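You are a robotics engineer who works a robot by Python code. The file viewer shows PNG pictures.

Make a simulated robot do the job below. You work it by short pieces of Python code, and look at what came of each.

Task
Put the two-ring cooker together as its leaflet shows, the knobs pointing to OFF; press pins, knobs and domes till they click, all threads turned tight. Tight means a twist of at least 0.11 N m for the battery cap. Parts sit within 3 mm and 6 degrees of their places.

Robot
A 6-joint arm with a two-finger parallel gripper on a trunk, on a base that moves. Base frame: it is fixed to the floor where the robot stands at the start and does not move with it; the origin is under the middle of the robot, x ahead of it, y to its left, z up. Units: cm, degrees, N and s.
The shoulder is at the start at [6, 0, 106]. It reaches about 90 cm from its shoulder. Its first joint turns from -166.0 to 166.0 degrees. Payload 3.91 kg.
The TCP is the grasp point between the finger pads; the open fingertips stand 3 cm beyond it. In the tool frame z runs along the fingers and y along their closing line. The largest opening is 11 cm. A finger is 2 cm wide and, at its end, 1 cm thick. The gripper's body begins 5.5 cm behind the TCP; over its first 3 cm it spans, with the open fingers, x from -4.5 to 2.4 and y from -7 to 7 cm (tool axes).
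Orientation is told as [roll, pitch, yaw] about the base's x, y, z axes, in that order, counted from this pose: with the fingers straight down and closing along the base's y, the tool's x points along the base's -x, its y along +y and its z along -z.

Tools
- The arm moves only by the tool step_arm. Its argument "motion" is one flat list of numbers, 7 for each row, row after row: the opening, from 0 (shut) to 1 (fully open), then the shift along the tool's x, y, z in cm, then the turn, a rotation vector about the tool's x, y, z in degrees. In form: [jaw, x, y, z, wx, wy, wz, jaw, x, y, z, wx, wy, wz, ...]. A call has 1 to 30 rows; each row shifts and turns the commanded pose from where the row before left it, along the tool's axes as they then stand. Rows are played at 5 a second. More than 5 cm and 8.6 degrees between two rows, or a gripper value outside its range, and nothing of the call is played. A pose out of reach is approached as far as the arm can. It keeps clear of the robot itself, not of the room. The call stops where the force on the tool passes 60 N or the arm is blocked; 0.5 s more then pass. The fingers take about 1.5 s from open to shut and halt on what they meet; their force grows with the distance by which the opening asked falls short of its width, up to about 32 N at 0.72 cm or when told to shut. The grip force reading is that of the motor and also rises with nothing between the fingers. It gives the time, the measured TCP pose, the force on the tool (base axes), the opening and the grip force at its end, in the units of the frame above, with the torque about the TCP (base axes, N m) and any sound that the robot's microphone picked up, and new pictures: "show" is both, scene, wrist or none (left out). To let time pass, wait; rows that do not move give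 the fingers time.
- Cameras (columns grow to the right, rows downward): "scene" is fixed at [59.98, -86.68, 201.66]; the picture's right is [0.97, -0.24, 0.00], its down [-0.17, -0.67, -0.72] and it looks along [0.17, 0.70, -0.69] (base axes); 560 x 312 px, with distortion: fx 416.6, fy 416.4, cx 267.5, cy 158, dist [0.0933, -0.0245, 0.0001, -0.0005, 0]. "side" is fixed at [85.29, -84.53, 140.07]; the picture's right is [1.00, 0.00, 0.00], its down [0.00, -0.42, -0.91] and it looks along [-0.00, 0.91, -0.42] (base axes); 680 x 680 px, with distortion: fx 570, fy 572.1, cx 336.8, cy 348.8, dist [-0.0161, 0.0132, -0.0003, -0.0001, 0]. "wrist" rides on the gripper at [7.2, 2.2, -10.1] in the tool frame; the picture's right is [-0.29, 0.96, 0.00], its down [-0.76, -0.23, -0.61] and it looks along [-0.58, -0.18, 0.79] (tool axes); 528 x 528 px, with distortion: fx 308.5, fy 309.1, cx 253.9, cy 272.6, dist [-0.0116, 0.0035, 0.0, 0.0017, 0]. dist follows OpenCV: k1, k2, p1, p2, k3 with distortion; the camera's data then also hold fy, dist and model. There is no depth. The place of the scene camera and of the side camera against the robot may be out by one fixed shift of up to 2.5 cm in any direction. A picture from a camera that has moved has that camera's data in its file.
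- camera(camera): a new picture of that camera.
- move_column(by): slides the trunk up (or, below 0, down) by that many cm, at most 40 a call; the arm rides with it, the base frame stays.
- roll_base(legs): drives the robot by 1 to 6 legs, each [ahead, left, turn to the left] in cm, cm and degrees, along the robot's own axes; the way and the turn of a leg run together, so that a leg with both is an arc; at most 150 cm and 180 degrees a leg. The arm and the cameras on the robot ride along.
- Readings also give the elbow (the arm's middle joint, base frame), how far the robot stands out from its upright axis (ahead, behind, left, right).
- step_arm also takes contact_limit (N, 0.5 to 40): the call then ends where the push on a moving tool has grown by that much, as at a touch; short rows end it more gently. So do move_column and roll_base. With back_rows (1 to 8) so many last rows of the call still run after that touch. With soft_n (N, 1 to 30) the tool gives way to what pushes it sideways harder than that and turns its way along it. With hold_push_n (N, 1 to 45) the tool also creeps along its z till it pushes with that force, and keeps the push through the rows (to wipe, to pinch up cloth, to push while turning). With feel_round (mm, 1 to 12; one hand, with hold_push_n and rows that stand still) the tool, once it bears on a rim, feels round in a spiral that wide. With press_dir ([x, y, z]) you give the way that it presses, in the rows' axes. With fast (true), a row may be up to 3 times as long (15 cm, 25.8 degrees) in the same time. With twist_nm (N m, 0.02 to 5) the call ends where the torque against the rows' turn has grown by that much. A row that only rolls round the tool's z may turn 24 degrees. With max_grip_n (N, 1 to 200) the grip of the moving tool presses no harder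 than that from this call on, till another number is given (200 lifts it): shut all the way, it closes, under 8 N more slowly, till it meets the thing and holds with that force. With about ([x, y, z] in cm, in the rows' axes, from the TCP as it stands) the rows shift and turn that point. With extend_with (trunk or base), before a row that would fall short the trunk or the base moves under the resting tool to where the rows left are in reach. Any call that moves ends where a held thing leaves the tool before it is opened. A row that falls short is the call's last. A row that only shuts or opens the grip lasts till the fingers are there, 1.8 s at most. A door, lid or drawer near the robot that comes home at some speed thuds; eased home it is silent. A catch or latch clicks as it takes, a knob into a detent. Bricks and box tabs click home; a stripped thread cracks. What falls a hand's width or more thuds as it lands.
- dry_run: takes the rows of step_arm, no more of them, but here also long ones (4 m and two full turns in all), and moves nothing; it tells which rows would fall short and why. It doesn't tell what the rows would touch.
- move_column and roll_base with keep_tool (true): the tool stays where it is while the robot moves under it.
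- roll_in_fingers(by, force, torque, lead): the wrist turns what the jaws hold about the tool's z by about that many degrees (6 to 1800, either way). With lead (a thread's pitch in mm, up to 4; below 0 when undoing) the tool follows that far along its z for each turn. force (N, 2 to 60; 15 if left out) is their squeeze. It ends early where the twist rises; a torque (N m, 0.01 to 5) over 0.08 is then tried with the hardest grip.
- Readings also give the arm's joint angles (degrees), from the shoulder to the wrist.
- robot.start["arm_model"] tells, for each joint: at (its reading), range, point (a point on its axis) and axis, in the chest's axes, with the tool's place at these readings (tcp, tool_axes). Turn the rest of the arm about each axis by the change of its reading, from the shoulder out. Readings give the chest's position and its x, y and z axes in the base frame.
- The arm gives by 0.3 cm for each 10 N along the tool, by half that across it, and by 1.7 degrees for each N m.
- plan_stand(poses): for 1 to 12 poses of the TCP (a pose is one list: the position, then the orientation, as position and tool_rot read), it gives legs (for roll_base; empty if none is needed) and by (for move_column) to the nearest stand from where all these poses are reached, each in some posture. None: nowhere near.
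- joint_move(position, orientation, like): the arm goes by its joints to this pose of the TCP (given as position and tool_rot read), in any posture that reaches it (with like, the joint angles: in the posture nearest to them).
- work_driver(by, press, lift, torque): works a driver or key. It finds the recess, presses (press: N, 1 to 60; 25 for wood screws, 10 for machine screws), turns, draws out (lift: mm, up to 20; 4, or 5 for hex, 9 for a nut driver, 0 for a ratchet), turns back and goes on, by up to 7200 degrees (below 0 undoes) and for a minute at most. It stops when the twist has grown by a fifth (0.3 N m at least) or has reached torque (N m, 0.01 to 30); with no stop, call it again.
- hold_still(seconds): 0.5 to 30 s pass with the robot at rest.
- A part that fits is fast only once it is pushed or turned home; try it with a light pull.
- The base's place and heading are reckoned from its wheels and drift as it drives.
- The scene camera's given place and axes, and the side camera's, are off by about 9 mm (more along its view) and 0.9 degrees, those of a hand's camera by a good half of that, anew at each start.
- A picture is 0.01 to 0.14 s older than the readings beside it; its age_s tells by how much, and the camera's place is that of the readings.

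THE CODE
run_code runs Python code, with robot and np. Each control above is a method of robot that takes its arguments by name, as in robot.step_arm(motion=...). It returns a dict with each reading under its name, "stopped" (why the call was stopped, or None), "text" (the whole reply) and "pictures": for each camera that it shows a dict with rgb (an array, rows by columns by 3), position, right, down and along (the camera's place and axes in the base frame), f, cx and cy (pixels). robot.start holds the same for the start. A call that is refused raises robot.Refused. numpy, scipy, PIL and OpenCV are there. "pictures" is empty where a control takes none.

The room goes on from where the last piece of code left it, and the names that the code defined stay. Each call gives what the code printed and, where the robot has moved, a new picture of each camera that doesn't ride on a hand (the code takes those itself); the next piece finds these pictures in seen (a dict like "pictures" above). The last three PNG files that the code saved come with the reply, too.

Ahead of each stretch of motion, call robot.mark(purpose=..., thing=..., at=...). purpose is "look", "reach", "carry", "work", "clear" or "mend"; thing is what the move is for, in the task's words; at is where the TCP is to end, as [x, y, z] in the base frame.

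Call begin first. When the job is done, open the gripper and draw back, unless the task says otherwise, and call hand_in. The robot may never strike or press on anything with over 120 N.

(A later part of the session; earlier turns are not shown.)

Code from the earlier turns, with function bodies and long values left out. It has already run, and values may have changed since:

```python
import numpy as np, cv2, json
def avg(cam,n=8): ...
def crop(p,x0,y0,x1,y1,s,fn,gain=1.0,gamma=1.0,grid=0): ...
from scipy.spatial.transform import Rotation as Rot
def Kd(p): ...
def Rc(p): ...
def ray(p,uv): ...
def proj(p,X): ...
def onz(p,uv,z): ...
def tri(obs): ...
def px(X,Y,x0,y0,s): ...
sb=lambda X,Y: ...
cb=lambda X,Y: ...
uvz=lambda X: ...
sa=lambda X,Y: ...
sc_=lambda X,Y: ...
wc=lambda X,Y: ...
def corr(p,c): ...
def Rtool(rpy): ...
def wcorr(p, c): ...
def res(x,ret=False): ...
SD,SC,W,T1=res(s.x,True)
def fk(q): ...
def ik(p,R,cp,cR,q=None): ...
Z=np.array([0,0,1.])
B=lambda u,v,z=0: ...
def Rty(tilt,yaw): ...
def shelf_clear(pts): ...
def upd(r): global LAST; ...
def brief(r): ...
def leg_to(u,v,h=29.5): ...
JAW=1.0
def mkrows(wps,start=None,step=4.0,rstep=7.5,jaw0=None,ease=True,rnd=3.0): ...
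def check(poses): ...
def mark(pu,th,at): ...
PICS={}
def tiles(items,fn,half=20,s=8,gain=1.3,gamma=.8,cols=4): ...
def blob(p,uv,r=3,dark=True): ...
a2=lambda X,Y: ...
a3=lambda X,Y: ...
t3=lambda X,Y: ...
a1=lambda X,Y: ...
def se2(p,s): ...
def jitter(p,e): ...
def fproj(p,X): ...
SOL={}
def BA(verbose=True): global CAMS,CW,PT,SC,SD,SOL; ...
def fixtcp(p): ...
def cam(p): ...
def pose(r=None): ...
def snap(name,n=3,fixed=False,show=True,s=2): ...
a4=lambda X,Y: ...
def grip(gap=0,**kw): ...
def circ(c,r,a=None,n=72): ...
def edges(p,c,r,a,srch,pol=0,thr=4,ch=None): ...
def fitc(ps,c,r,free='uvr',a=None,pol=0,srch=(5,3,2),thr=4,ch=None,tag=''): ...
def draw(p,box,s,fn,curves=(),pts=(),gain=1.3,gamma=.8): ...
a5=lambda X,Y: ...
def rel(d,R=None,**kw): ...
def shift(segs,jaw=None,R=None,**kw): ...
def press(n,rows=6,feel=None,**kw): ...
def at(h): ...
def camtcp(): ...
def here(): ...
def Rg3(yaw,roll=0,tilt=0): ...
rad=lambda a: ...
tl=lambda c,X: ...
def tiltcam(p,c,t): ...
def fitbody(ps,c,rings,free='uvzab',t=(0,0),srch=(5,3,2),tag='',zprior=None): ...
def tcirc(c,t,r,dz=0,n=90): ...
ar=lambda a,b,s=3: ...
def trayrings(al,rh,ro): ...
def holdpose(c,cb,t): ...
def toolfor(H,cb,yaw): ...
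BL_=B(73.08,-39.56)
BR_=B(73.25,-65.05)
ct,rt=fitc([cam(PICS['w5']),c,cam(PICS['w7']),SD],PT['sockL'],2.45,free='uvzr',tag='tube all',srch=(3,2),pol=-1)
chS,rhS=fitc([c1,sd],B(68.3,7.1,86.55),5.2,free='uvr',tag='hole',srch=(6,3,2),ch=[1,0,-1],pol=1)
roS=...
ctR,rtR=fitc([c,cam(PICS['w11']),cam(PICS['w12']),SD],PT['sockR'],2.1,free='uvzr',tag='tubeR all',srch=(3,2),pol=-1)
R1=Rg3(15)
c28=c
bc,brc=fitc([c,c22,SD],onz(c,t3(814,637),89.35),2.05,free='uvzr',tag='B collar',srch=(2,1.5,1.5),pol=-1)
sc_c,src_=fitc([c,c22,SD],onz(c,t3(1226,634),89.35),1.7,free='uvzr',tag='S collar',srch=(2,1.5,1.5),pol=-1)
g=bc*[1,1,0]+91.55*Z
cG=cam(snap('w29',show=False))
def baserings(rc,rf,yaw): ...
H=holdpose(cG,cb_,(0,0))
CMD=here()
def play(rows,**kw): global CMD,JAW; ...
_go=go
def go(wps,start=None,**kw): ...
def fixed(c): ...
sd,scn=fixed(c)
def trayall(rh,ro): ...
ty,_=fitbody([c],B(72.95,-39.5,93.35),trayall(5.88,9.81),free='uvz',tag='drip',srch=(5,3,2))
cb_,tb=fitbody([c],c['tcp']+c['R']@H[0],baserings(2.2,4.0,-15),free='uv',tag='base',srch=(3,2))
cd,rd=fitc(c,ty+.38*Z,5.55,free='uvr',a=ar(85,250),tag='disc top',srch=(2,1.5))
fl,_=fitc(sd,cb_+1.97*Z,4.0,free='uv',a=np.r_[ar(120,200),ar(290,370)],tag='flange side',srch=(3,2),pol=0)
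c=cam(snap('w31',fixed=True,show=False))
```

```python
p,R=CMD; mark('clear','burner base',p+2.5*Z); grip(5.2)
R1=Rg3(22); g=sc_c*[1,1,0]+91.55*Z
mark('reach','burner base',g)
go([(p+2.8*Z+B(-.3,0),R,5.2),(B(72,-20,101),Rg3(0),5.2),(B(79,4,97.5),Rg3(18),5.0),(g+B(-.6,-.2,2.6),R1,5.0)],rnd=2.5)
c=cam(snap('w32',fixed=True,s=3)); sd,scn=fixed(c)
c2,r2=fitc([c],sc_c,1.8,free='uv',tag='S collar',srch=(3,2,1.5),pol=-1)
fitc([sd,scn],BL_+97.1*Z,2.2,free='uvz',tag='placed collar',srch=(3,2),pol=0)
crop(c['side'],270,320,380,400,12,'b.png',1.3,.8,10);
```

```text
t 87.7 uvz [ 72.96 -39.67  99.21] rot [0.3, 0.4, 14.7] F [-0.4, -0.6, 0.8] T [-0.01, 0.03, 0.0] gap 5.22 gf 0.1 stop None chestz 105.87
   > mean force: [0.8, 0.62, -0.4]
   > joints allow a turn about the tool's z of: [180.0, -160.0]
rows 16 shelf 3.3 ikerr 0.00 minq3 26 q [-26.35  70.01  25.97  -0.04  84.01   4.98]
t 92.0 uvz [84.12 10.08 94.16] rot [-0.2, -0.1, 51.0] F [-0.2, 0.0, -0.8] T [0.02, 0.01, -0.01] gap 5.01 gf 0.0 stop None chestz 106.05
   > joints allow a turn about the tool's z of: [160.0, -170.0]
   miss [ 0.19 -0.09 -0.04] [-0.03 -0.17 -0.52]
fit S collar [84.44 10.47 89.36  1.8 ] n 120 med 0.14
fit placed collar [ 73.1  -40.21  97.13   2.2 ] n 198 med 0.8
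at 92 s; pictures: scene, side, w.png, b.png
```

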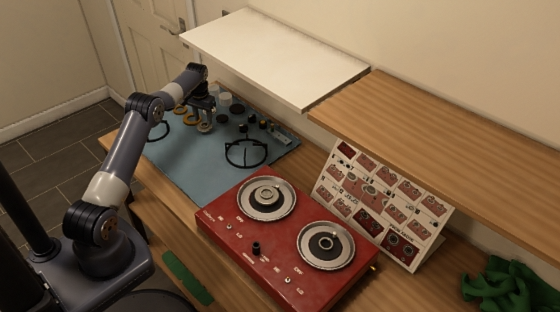

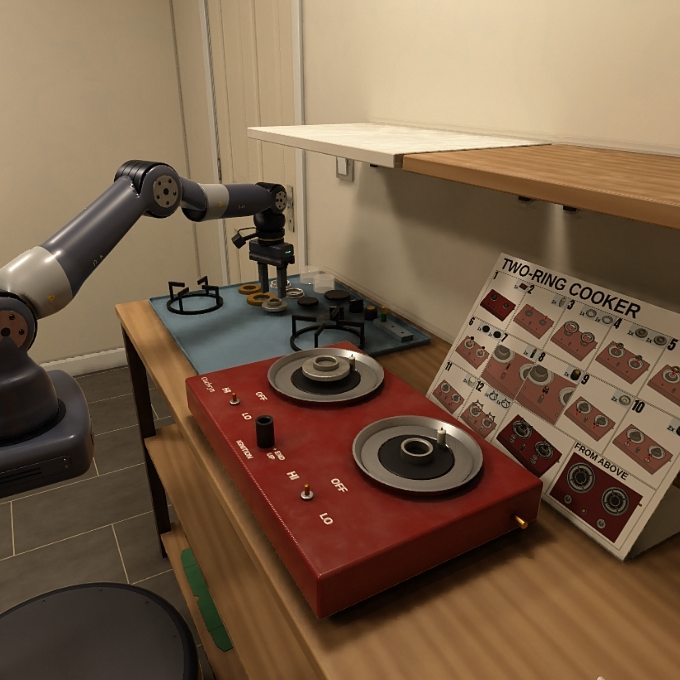

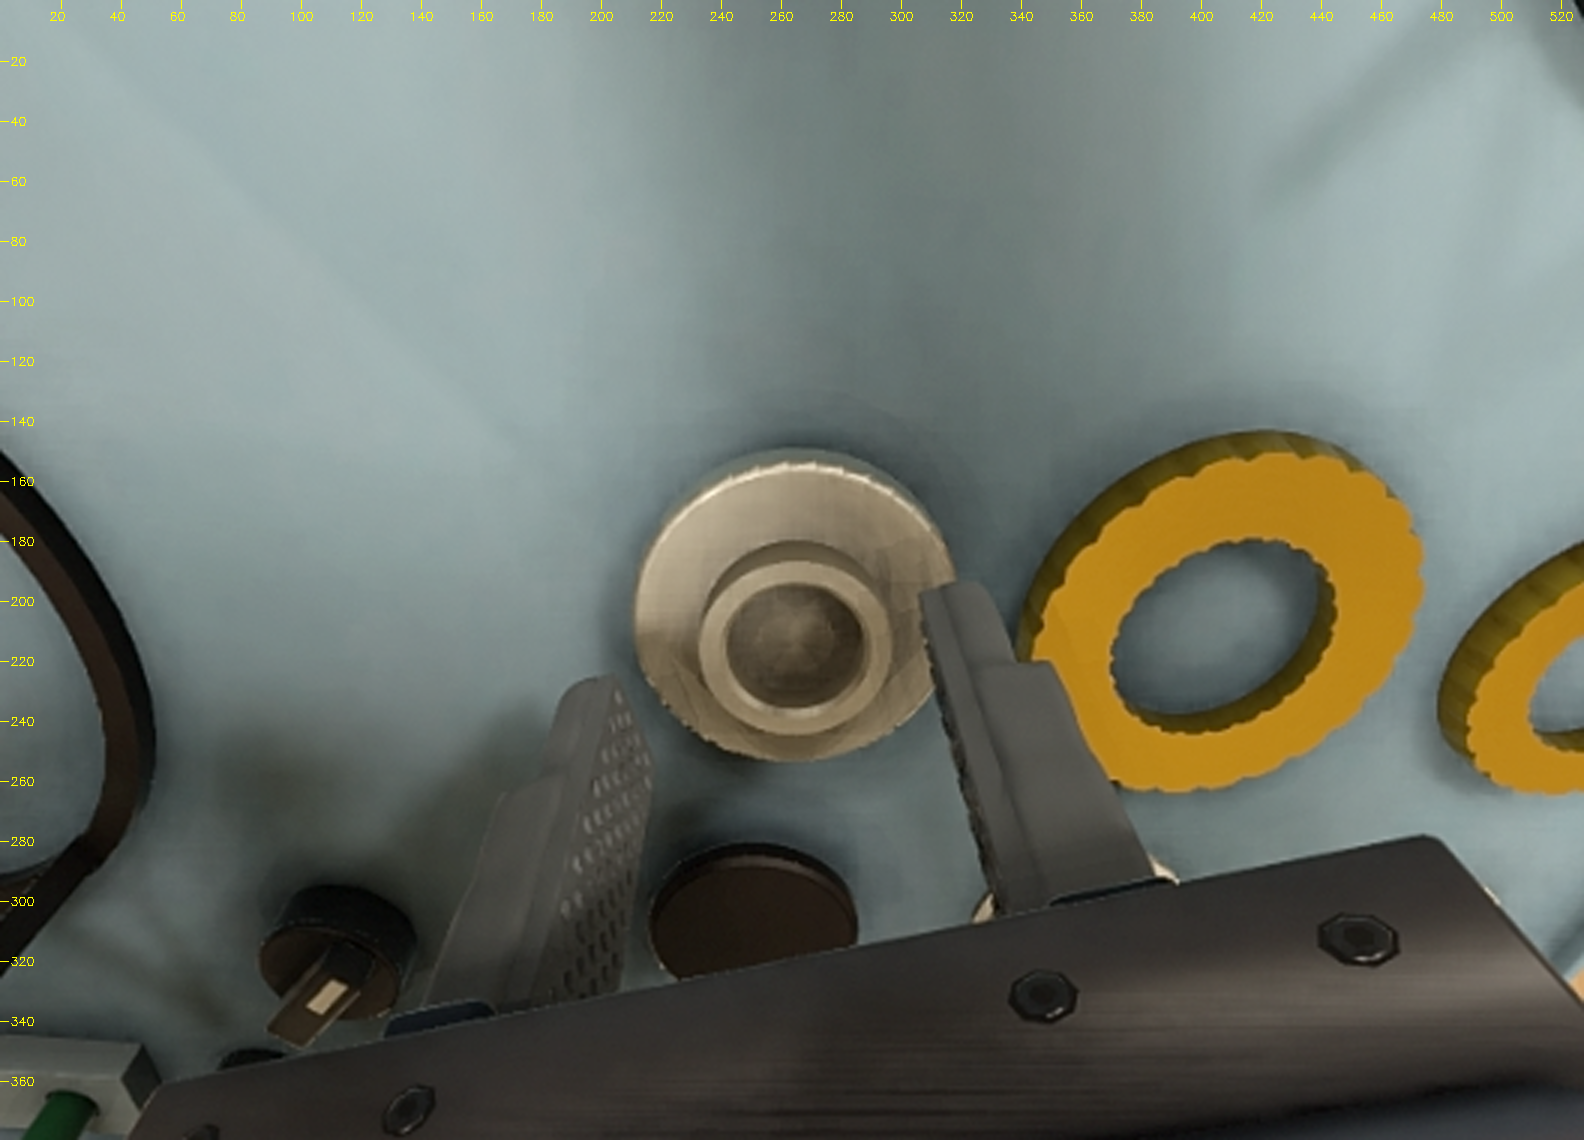

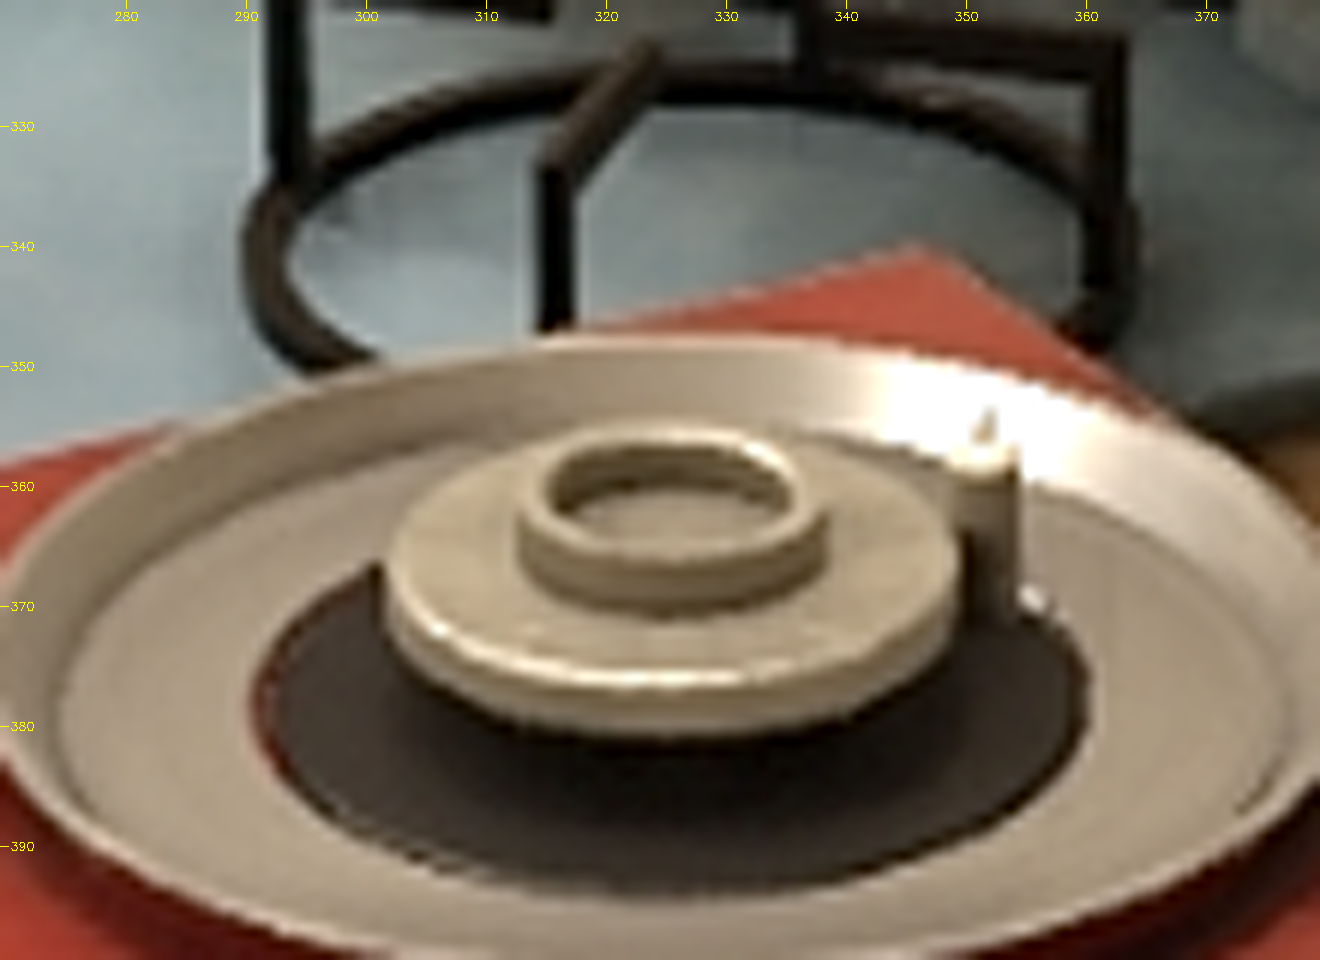

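```python
g=(c2+sc_c)/2*[1,1,0]+91.55*Z
go([(g+1.3*Z,R1,5.0),(g,R1,5.0)],step=1.6,rnd=1,contact_limit=6)
grip(0)
cG=cam(snap('w33',show=False))
cb_,tb=fitbody([cG],g*[1,1,0]+86.35*Z,baserings(1.8,3.18,22),free='uv',tag='gripped',srch=(3,2)); H=holdpose(cG,cb_,(0,0)); print(H[0])
mark('carry','burner base',toolfor(H,BR_+94.05*Z,-55)[0])
go([toolfor(H,cb_+B(-.8,-.4,4.0),0),toolfor(H,B(73,-6,95.5),-14),toolfor(H,B(67,-36,98.7),-36),toolfor(H,B(69,-54,97.6),-50),toolfor(H,BR_+B(-.3,.3,96.6),-55),toolfor(H,BR_+B(0,0,95.9),-55)],rnd=2.5)
c=cam(snap('w34',fixed=True,show=False)); sd,scn=fixed(c)
ty,_=fitbody([c],BR_+93.35*Z,trayall(rhS,roS),free='uvz',tag='drip',srch=(5,3,2))
cb_,tb=fitbody([c],c['tcp']+c['R']@H[0],baserings(1.8,3.18,-33),free='uv',tag='base',srch=(3,2))
cd,rd=fitc(c,ty+.38*Z,4.8,free='uvr',a=ar(60,240),tag='disc top',srch=(2,1.5))
draw(c,(70,0,450,320),4,'a.png',[circ(cb_+3*Z,1.8),circ(cd,rd),circ(ty+.2*Z,rhS),circ(ty+1.3*Z,roS)],gain=1.0)
draw(sd,(370,400,470,480),12,'b.png',[circ(ctR+2.7*Z,3.18),circ(ctR,2.1)]);
```

```text
rows 3 shelf 6.4 ikerr 0.00 minq3 24 q [-26.24  72.92  24.81   0.01  82.2    4.86]
t 93.6 uvz [84.67 10.26 91.65] rot [-0.1, -0.1, 51.5] F [-0.1, -0.6, -0.7] T [0.0, 0.02, 0.01] gap 5.01 gf 0.0 stop None chestz 106.05
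   > joints allow a turn about the tool's z of: [160.0, -170.0]
   miss [ 0.19 -0.04  0.01] [-0.02 -0.14 -0.03]
t 94.3 uvz [84.65 10.24 91.64] rot [-0.2, 0.0, 51.5] F [-0.2, -0.1, -0.1] T [0.02, -0.02, -0.01] gap 3.53 gf 20.9 stop None chestz 106.05
   > mean force: [0.14, 0.12, 0.14]
   > joints allow a turn about the tool's z of: [160.0, -170.0]
body gripped [84.46 10.41 86.35  0.    0.  ] n 133 med 0.36
[0.21 0.   5.12]
rows 23 shelf 3.0 ikerr 0.00 minq3 18 q [ 43.66  68.46  17.61  -0.13  93.96 -10.  ]
t 99.9 uvz [ 73.22 -65.21 100.88] rot [-0.1, -0.1, -3.5] F [-1.6, -0.1, -1.2] T [0.0, 0.02, 0.0] gap 3.51 gf 25.3 stop None chestz 106.0
   > joints allow a turn about the tool's z of: [180.0, -160.0]
   miss [-0.24  0.06 -0.14] [ 0.04 -0.16  0.04]
body drip [ 73.18 -64.99  93.36   0.     0.  ] n 339 med 0.39
body base [ 72.98 -64.89  95.75   0.     0.  ] n 122 med 0.26
fit disc top [ 73.12 -65.02  93.74   4.82] n 30 med 0.16
at 100 s; pictures: scene, side, a.png, b.png
```

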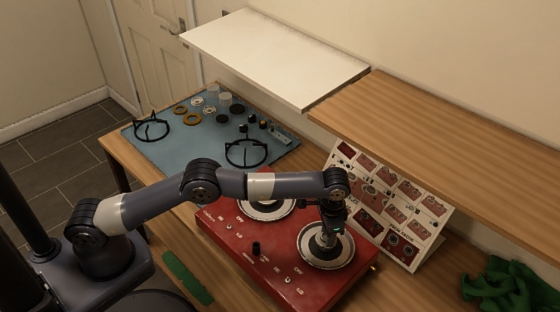

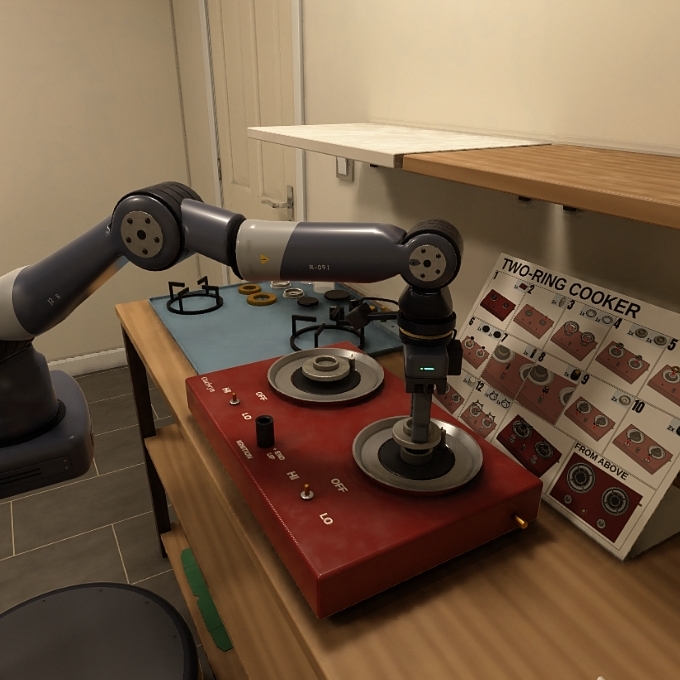

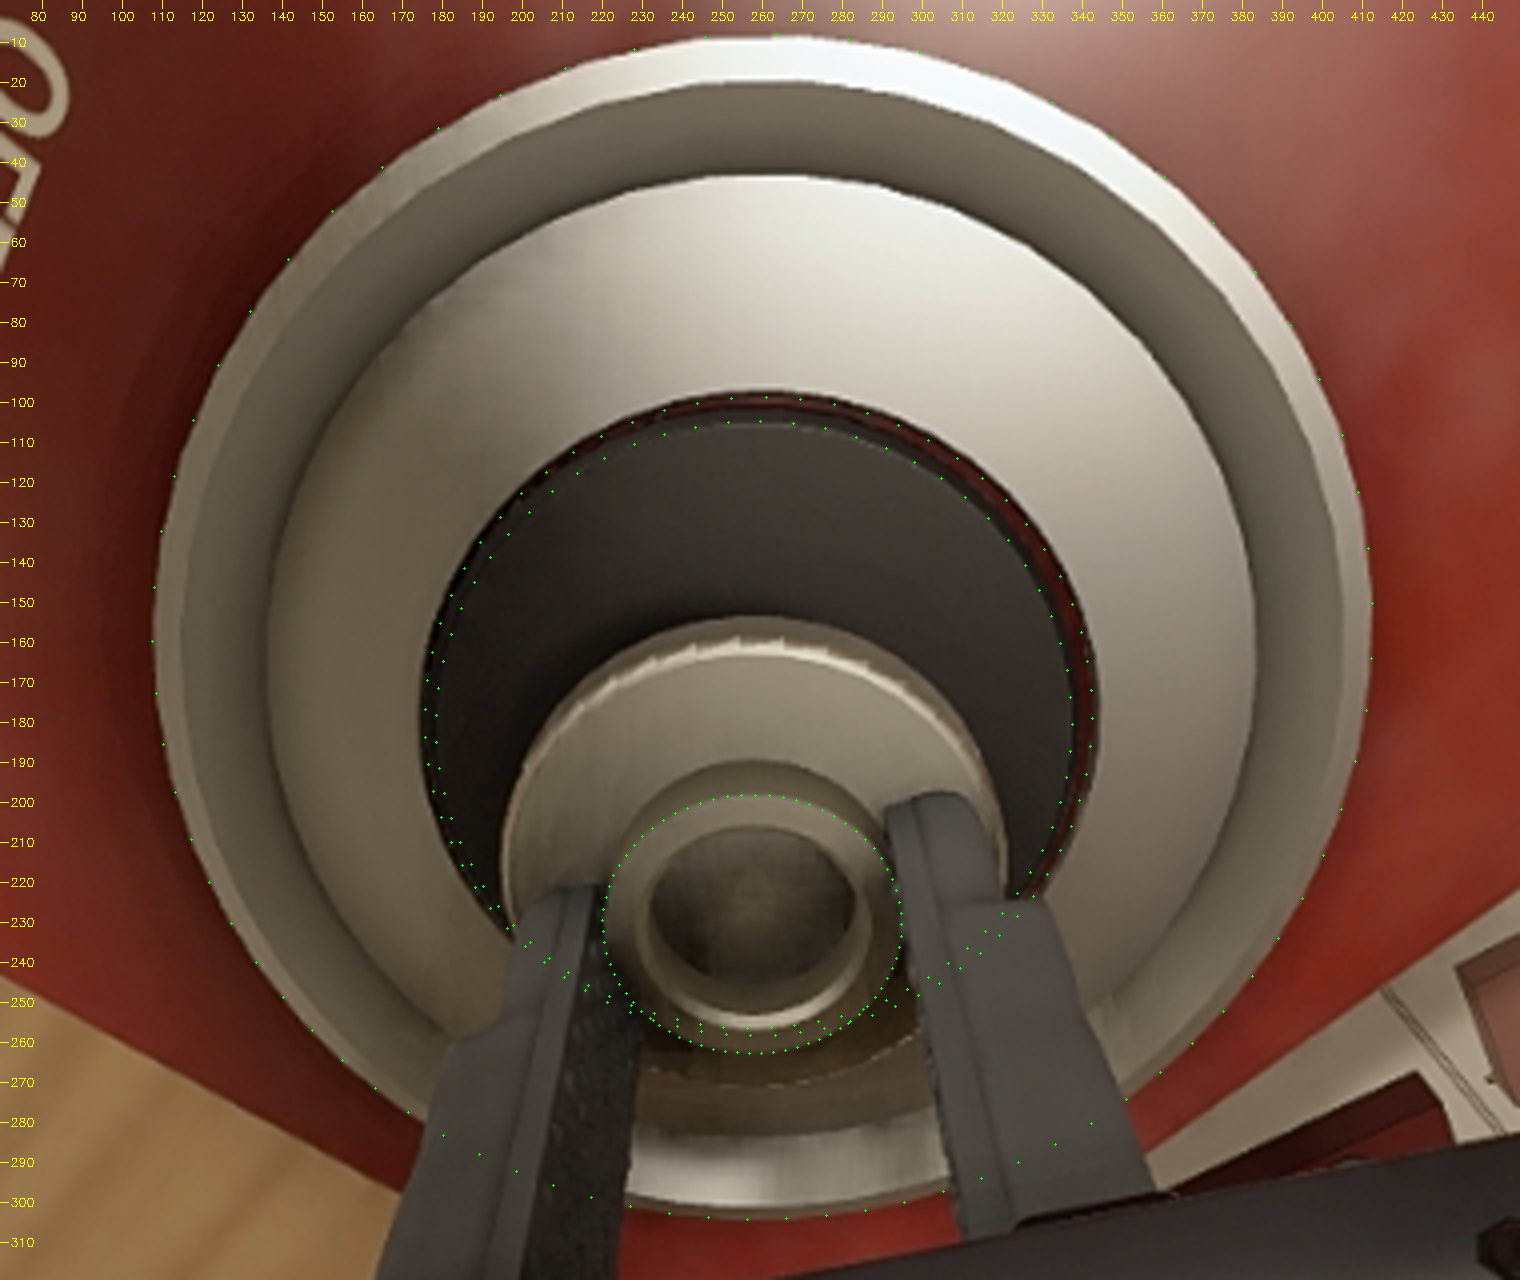

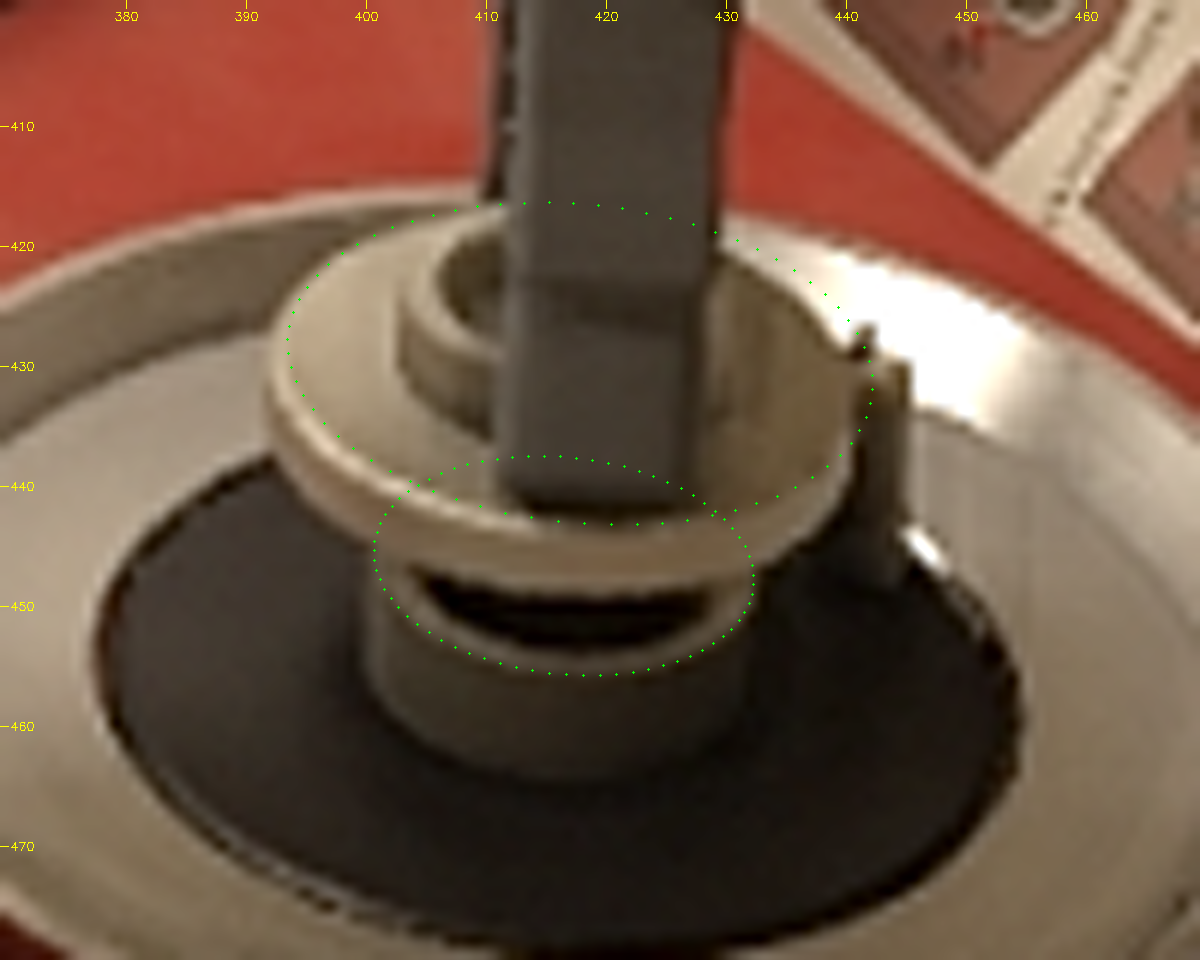

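```python
r=shift([(B(.16,-.12,-.2),1),(B(0,0,-1.9),6)],contact_limit=5); print('bottom',at(H[0]))
c=cam(snap('w35',fixed=True,show=False)); sd,scn=fixed(c); draw(sd,(370,400,470,480),12,'b.png',[circ(ctR+.9*Z,3.18)])
c32=cam(PICS['w32'])
Y=[1,.5,-1.5]
crB,rcB=fitc([c32,c28,SD,SC],PT['crownB'],3.8,free='uvzr',a=[ar(-40,100),ar(-60,-20),ar(0,180),ar(0,200)],tag='crownB',srch=(5,3,2),ch=Y,pol=-1)
crBi,rcBi=fitc([c32,c28],crB,2.3,free='uvzr',tag='crownB hole',srch=(4,3,2),ch=[1,0,0],pol=1)
crS,rcS=fitc([c32,SD,SC],PT['crownS'],3.0,free='uvr',a=[ar(-60,-20),ar(0,180),ar(0,200)],tag='crownS',srch=(5,3,2),ch=Y,pol=-1)
draw(c32,(320,130,528,280),6,'a.png',[circ(crB,rcB),circ(crBi,rcBi),circ(crB*[1,1,0]+86.35*Z,rcB),circ(crS,rcS)],gain=1.2);
```

```text
t 101.5 uvz [ 73.46 -65.23  99.09] rot [-0.1, -0.1, -3.5] F [1.4, -0.6, 3.7] T [0.0, 0.05, -0.03] gap 3.51 gf 25.3 stop None chestz 106.01
   > joints allow a turn about the tool's z of: [180.0, -160.0]
bottom [ 73.22 -65.17  93.96]
fit crownB [84.59 19.49 87.16  3.91] n 180 med 0.28
fit crownB hole [84.62 19.63 87.03  2.29] n 178 med 0.32
fit crownS [84.52 28.23 87.39  2.96] n 141 med 0.17
at 102 s; pictures: scene, side, b.png, a.png
```

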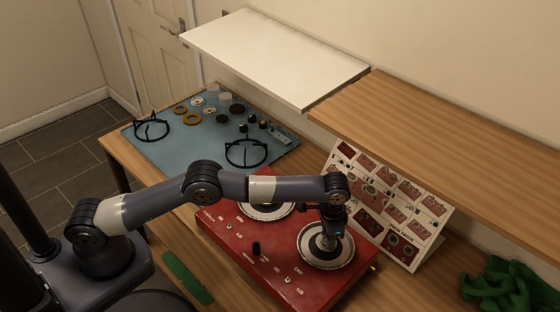

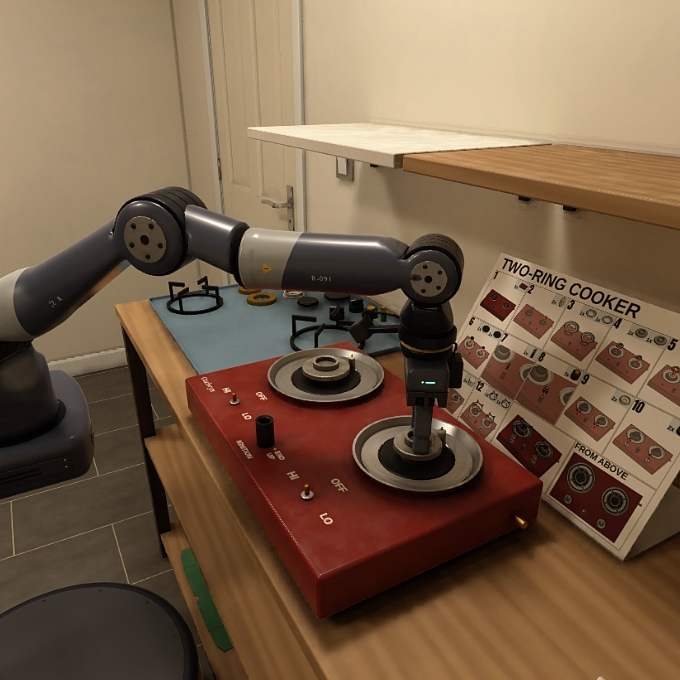

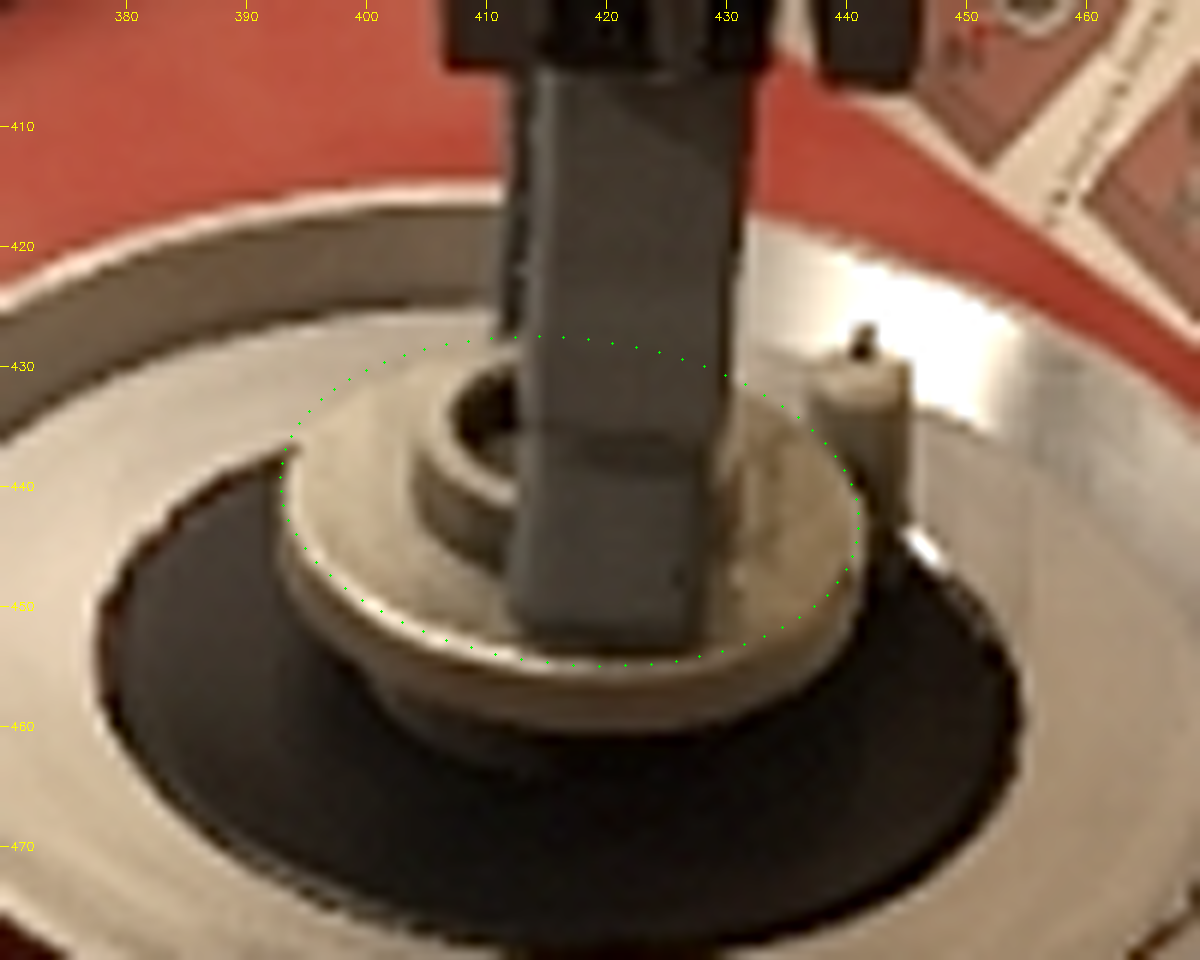

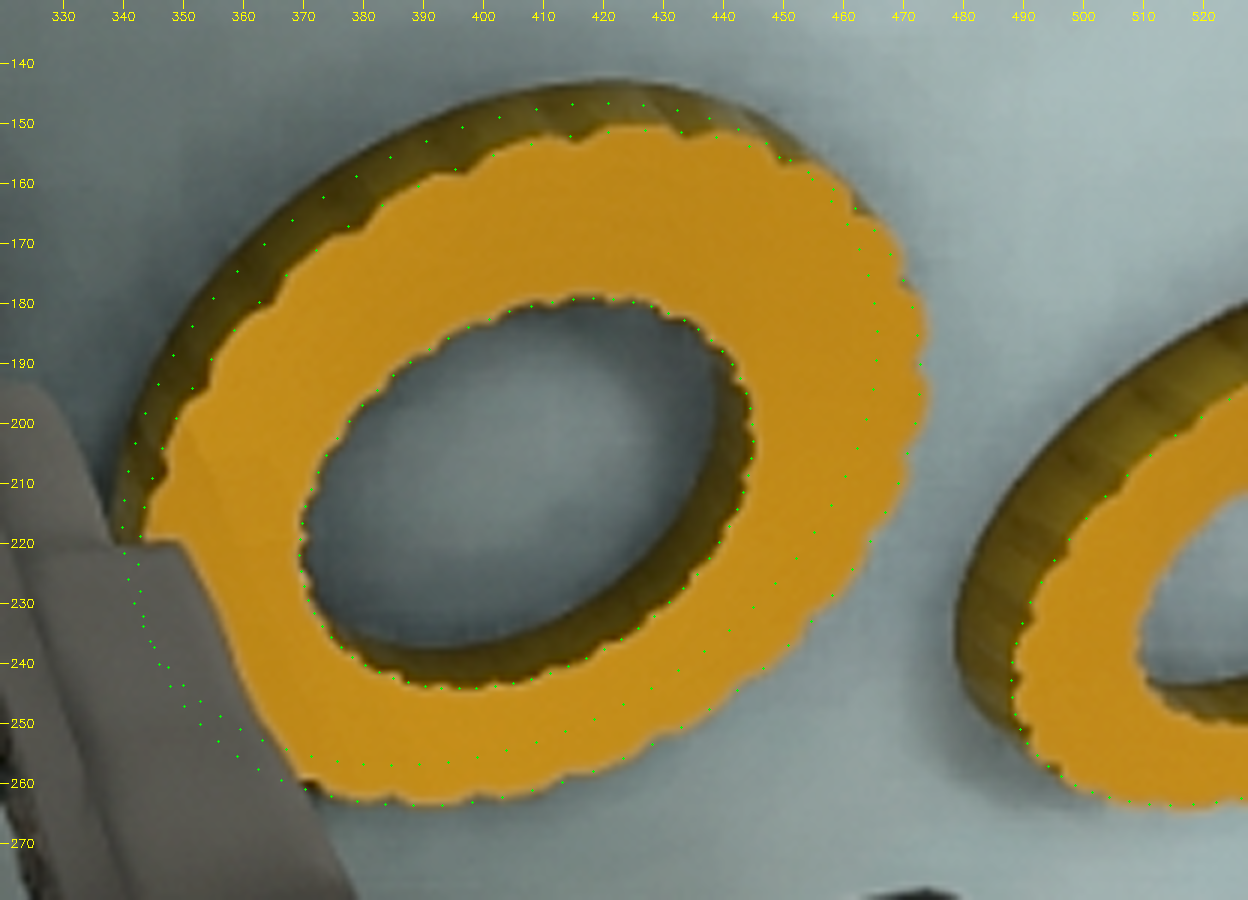

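```python
def graspT(axis,zc,tilt,yaw,a):
    t=np.radians(tilt); return np.array(axis)*[1,1,0]-rad(yaw)*(3*np.sin(t)-.96*np.cos(t)+a)+Z*(zc+3*np.cos(t)+.96*np.sin(t)),Rg3(yaw,0,tilt)
p,R=CMD; mark('clear','burner base',p+2.2*Z); grip(4.4)
g,R1=graspT(B(84.55,19.45),86.5,12,32,.8)
mark('reach','crown',g)
go([(p+2.0*Z+B(-.3,.3),R,4.4),(B(68,-45,102),Rg3(-22,0,2),5.5),(B(71,-8,101),Rg3(10,0,8),8.5),(g-6.5*R1[:,2],R1,9.2),(g-3.2*R1[:,2],R1,9.2)],rnd=2.5,step=4.4)
c=cam(snap('w36',fixed=True,s=3)); sd,scn=fixed(c)
crB,rcB=fitc([c,c32],B(84.55,19.45,87.3),3.95,free='uvzr',a=[np.r_[ar(150,280),ar(-20,70)],ar(-40,260)],tag='crownB',srch=(4,3,2),ch=[1,0,0],pol=-1)
crBi,rcBi=fitc([c,c32],crB,2.3,free='uvzr',tag='crownB hole',srch=(4,3,2),ch=[1,0,0],pol=1)
crS,rcS=fitc([c,c32],B(84.5,28.2,87.3),3.1,free='uvzr',a=[ar(-20,200),ar(-120,0)],tag='crownS',srch=(5,3,2),ch=[1,0,0],pol=-1)
crSi,rcSi=fitc([c],crS,1.9,free='uvr',tag='crownS hole',srch=(4,3,2),ch=[1,0,0],pol=1)
draw(c,(150,100,500,300),4,'a.png',[circ(crB,rcB),circ(crBi,rcBi),circ(crS,rcS),circ(crSi,rcSi)],gain=1.1);
```

```text
t 102.5 uvz [ 73.49 -65.22  99.09] rot [-0.1, 0.0, -3.5] F [-0.3, 0.1, 0.1] T [0.01, -0.04, -0.02] gap 4.43 gf 0.0 stop None chestz 106.0
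   > mean force: [-0.07, -0.07, -0.12]
   > joints allow a turn about the tool's z of: [180.0, -160.0]
rows 23 shelf 4.0 ikerr 0.00 minq3 22 q [-32.84  70.49  28.46  -0.41  69.06   1.56]
t 108.2 uvz [83.86 18.92 92.65] rot [0.0, -12.0, 61.3] F [-0.1, 0.5, -0.6] T [-0.01, 0.01, 0.02] gap 9.13 gf 0.1 stop None chestz 106.02
   > joints allow a turn about the tool's z of: [170.0, -170.0]
   miss [ 0.34 -0.01 -0.12] [ 0.02  0.03 -0.21]
fit crownB [84.34 19.31 87.59  3.81] n 165 med 0.43
fit crownB hole [84.36 19.32 87.57  2.22] n 240 med 0.28
fit crownS [84.29 27.98 87.76  3.02] n 91 med 0.37
fit crownS hole [84.44 27.94 87.76  1.96] n 60 med 0.34
at 108 s; pictures: scene, side, w.png, a.png
```

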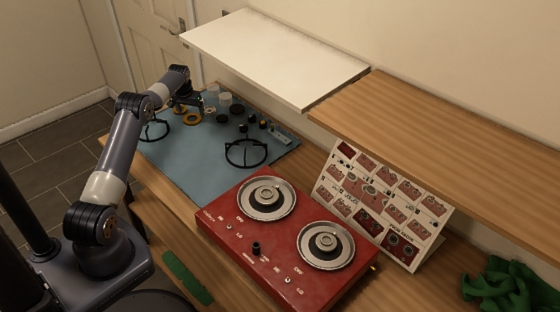

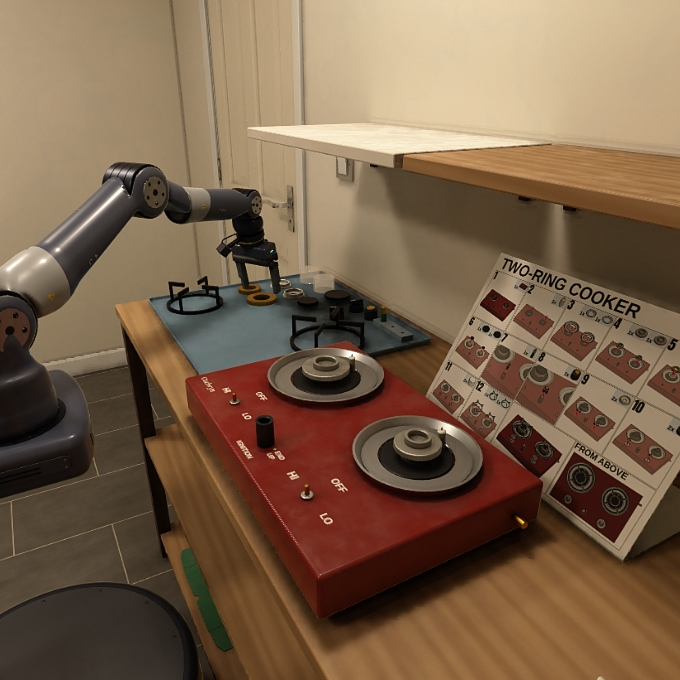

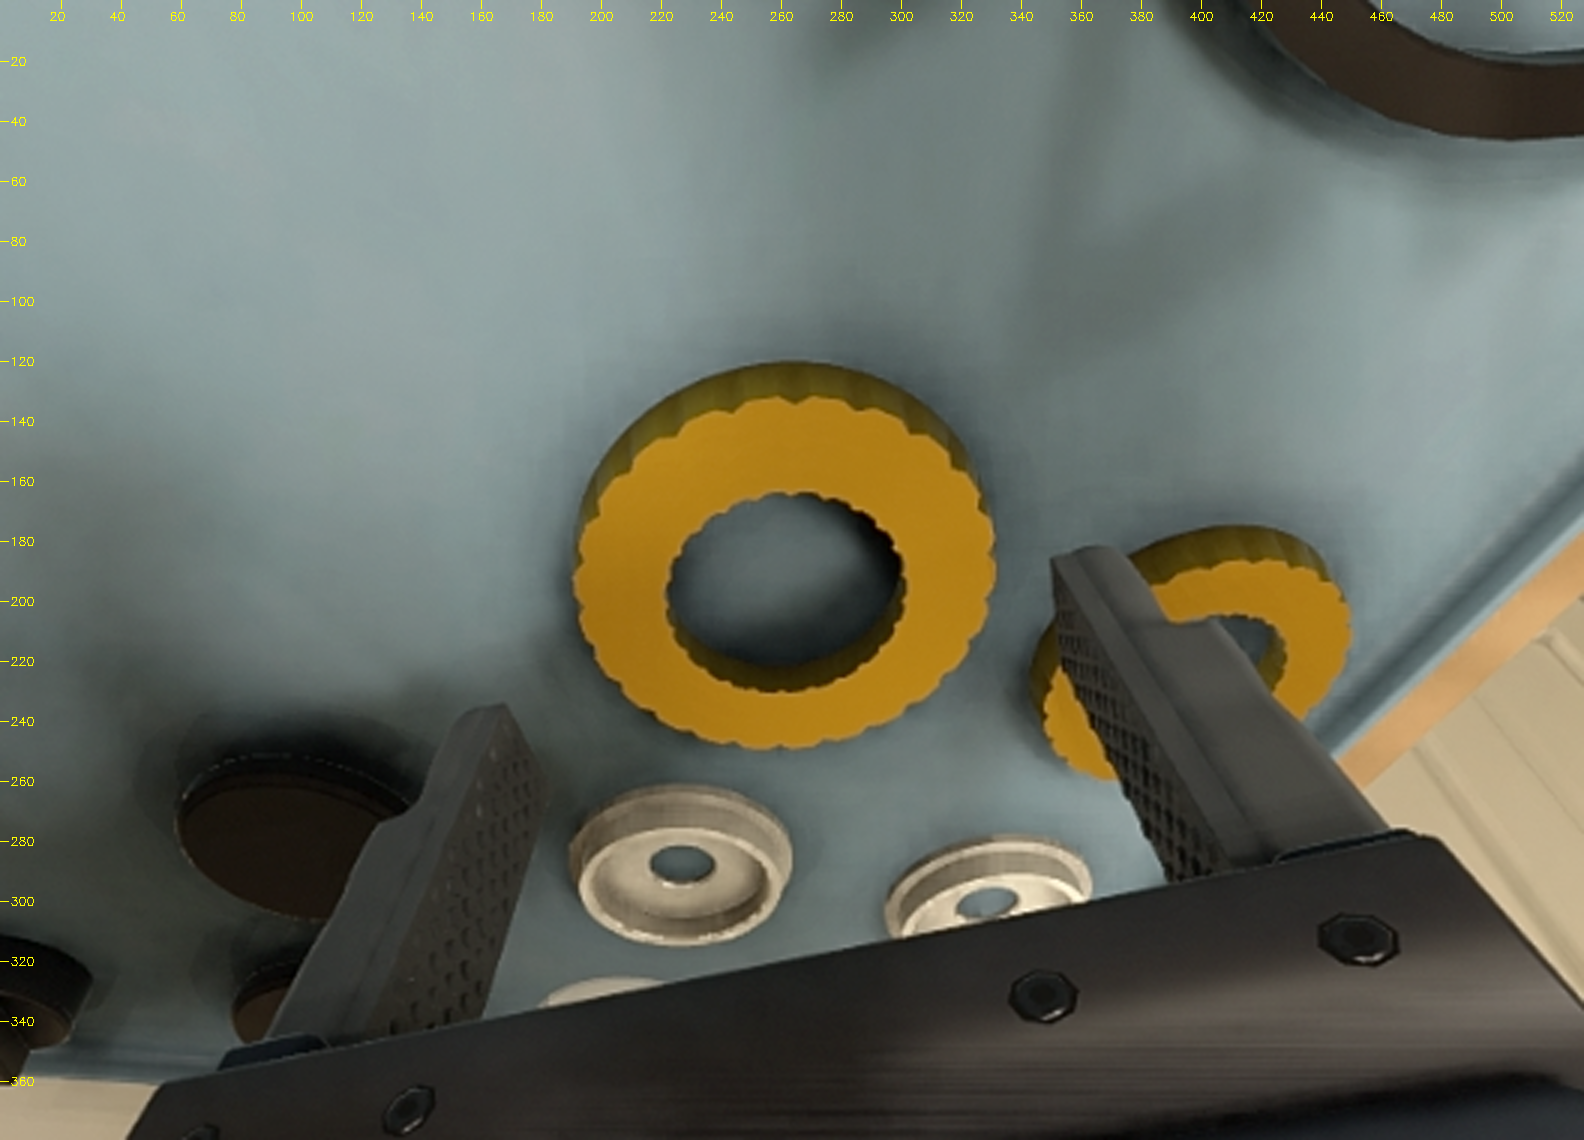

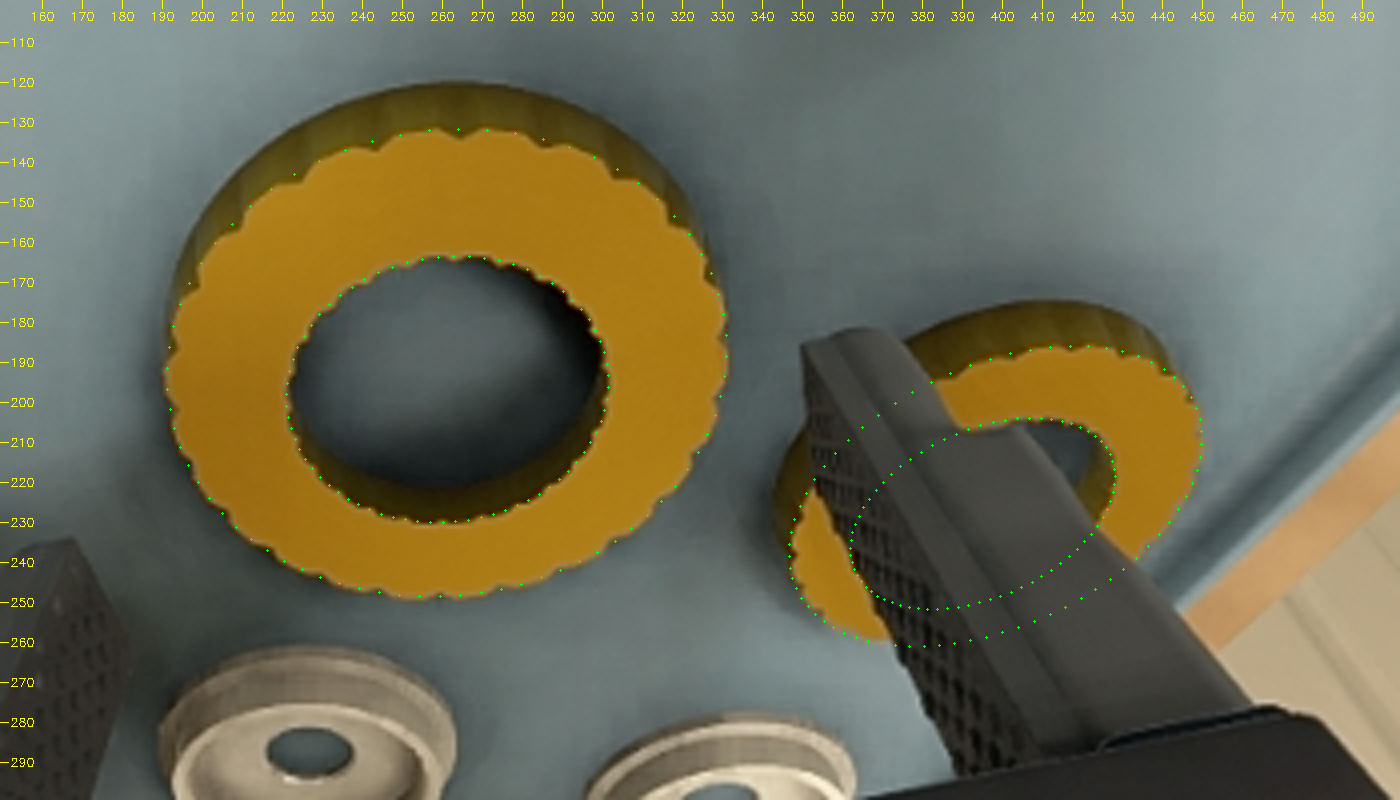

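```python
crB,rcB=fitc([c],B(84.5,19.4,87.35),3.9,free='uvr',a=[np.r_[ar(150,280),ar(-20,70)]],tag='crownB',srch=(4,3,2),ch=[1,0,0],pol=-1)
crBi,rcBi=fitc([c],crB,2.3,free='uvr',tag='crownB hole',srch=(4,3,2),ch=[1,0,0],pol=1)
crS,rcS=fitc([c],B(84.5,28.2,87.35),3.1,free='uvr',a=[np.r_[ar(-70,-10),ar(70,200)]],tag='crownS',srch=(5,3,2),ch=[1,0,0],pol=-1)
g,R1=graspT((crB+crBi)/2,86.55,12,32,.8)
go([(g-1.5*R1[:,2],R1,9.1),(g,R1,9.0)],step=1.6,rnd=1,contact_limit=6)
grip(0,max_grip_n=25)
cG=cam(snap('w37',show=False))
RED=[1,0,0]
def crownrings(ro,ri,yaw): return [(0,ro,1.0,np.r_[ar(yaw+115,yaw+245),ar(yaw-45,yaw+45)],-1,RED),(0,ri,1.0,ar(0,360),1,RED)]
cb_,tb=fitbody([cG],crBi*[1,1,0]+86.35*Z,crownrings(rcB,rcBi,32),free='uvzab',tag='gripped',srch=(4,3,2))
cb_,tb=fitbody([cG],crBi*[1,1,0]+86.35*Z,crownrings(rcB,rcBi,32),free='uv',tag='gripped',srch=(4,3,2)); H=holdpose(cG,cb_,(0,0)); print(H[0])
BL_=B(73.0,-39.58)
mark('carry','crown',toolfor(H,BL_+96.1*Z,-47)[0])
go([toolfor(H,cb_+B(-1,-.6,3.5),0),toolfor(H,B(76,4,94.5),-12),toolfor(H,B(71.5,-24,99),-38),toolfor(H,BL_+B(-1.0,.3,99),-47),toolfor(H,BL_+B(0,0,97.7),-47)],rnd=2)
c=cam(snap('w38',fixed=True,show=False)); sd,scn=fixed(c)
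ty,_=fitbody([c],B(72.95,-39.5,93.35),trayall(5.88,9.81),free='uvz',tag='drip',srch=(5,3,2))
cb_,tb=fitbody([c],c['tcp']+c['R']@H[0],crownrings(rcB,rcBi,-15),free='uvzab',tag='crown',srch=(3,2))
cb_,tb=fitbody([c],c['tcp']+c['R']@H[0],crownrings(rcB,rcBi,-15),free='uv',tag='crown',srch=(3,2))
draw(c,(120,40,400,320),5,'a.png',[circ(cb_+1*Z,rcBi),circ(BL_+97.1*Z,2.2),circ(BL_+96.05*Z,4.0)],gain=1.0)
draw(sd,(280,320,380,400),12,'b.png',[circ(BL_+98.7*Z,rcB)]);
```

```text
fit crownB [84.53 19.39 87.35  3.89] n 71 med 0.34
fit crownB hole [84.52 19.39 87.35  2.25] n 120 med 0.27
fit crownS [84.56 28.38 87.35  3.08] n 60 med 0.35
rows 3 shelf 9.0 ikerr 0.00 minq3 27 q [-32.73  73.98  26.67  -0.29  67.29   1.44]
t 110.2 uvz [84.04 18.95 89.6 ] rot [0.0, -11.8, 61.2] F [1.0, -0.4, 1.3] T [-0.09, -0.04, -0.05] gap 9.01 gf 0.1 stop None chestz 106.03
   > joints allow a turn about the tool's z of: [170.0, -170.0]
   miss [-0.06 -0.09 -0.18] [-0.23  0.15 -0.27]
t 111.5 uvz [84.3  19.11 89.47] rot [-0.1, -11.8, 61.3] F [-0.3, 0.5, -0.1] T [-0.08, -0.05, 0.0] gap 7.84 gf 24.7 stop None chestz 106.02
   > mean force: [-0.16, -0.51, 0.73]
   > joints allow a turn about the tool's z of: [170.0, -170.0]
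body gripped [84.52 19.44 86.21 -0.12 -0.1 ] n 190 med 0.3
body gripped [84.42 19.4  86.35  0.    0.  ] n 187 med 0.56
[0.24 0.02 3.07]
rows 18 shelf 7.1 ikerr 0.00 minq3 29 q [23.75 34.81 79.93  2.14 53.71 -8.98]
t 115.6 uvz [ 72.55 -39.4  100.99] rot [0.0, -11.9, 14.1] F [0.2, 0.0, -1.6] T [0.0, 0.02, -0.01] gap 7.84 gf 23.9 stop None chestz 105.98
   > joints allow a turn about the tool's z of: [180.0, -160.0]
   miss [-0.03  0.1   0.2 ] [-0.08 -0.19 -0.14]
body drip [ 72.94 -39.46  93.5    0.     0.  ] n 251 med 0.53
body crown [ 73.07 -39.62  97.85  -4.19  -0.45] n 89 med 0.46
body crown [ 73.   -39.49  97.87   0.     0.  ] n 82 med 0.55
at 116 s; pictures: scene, side, a.png, b.png
```

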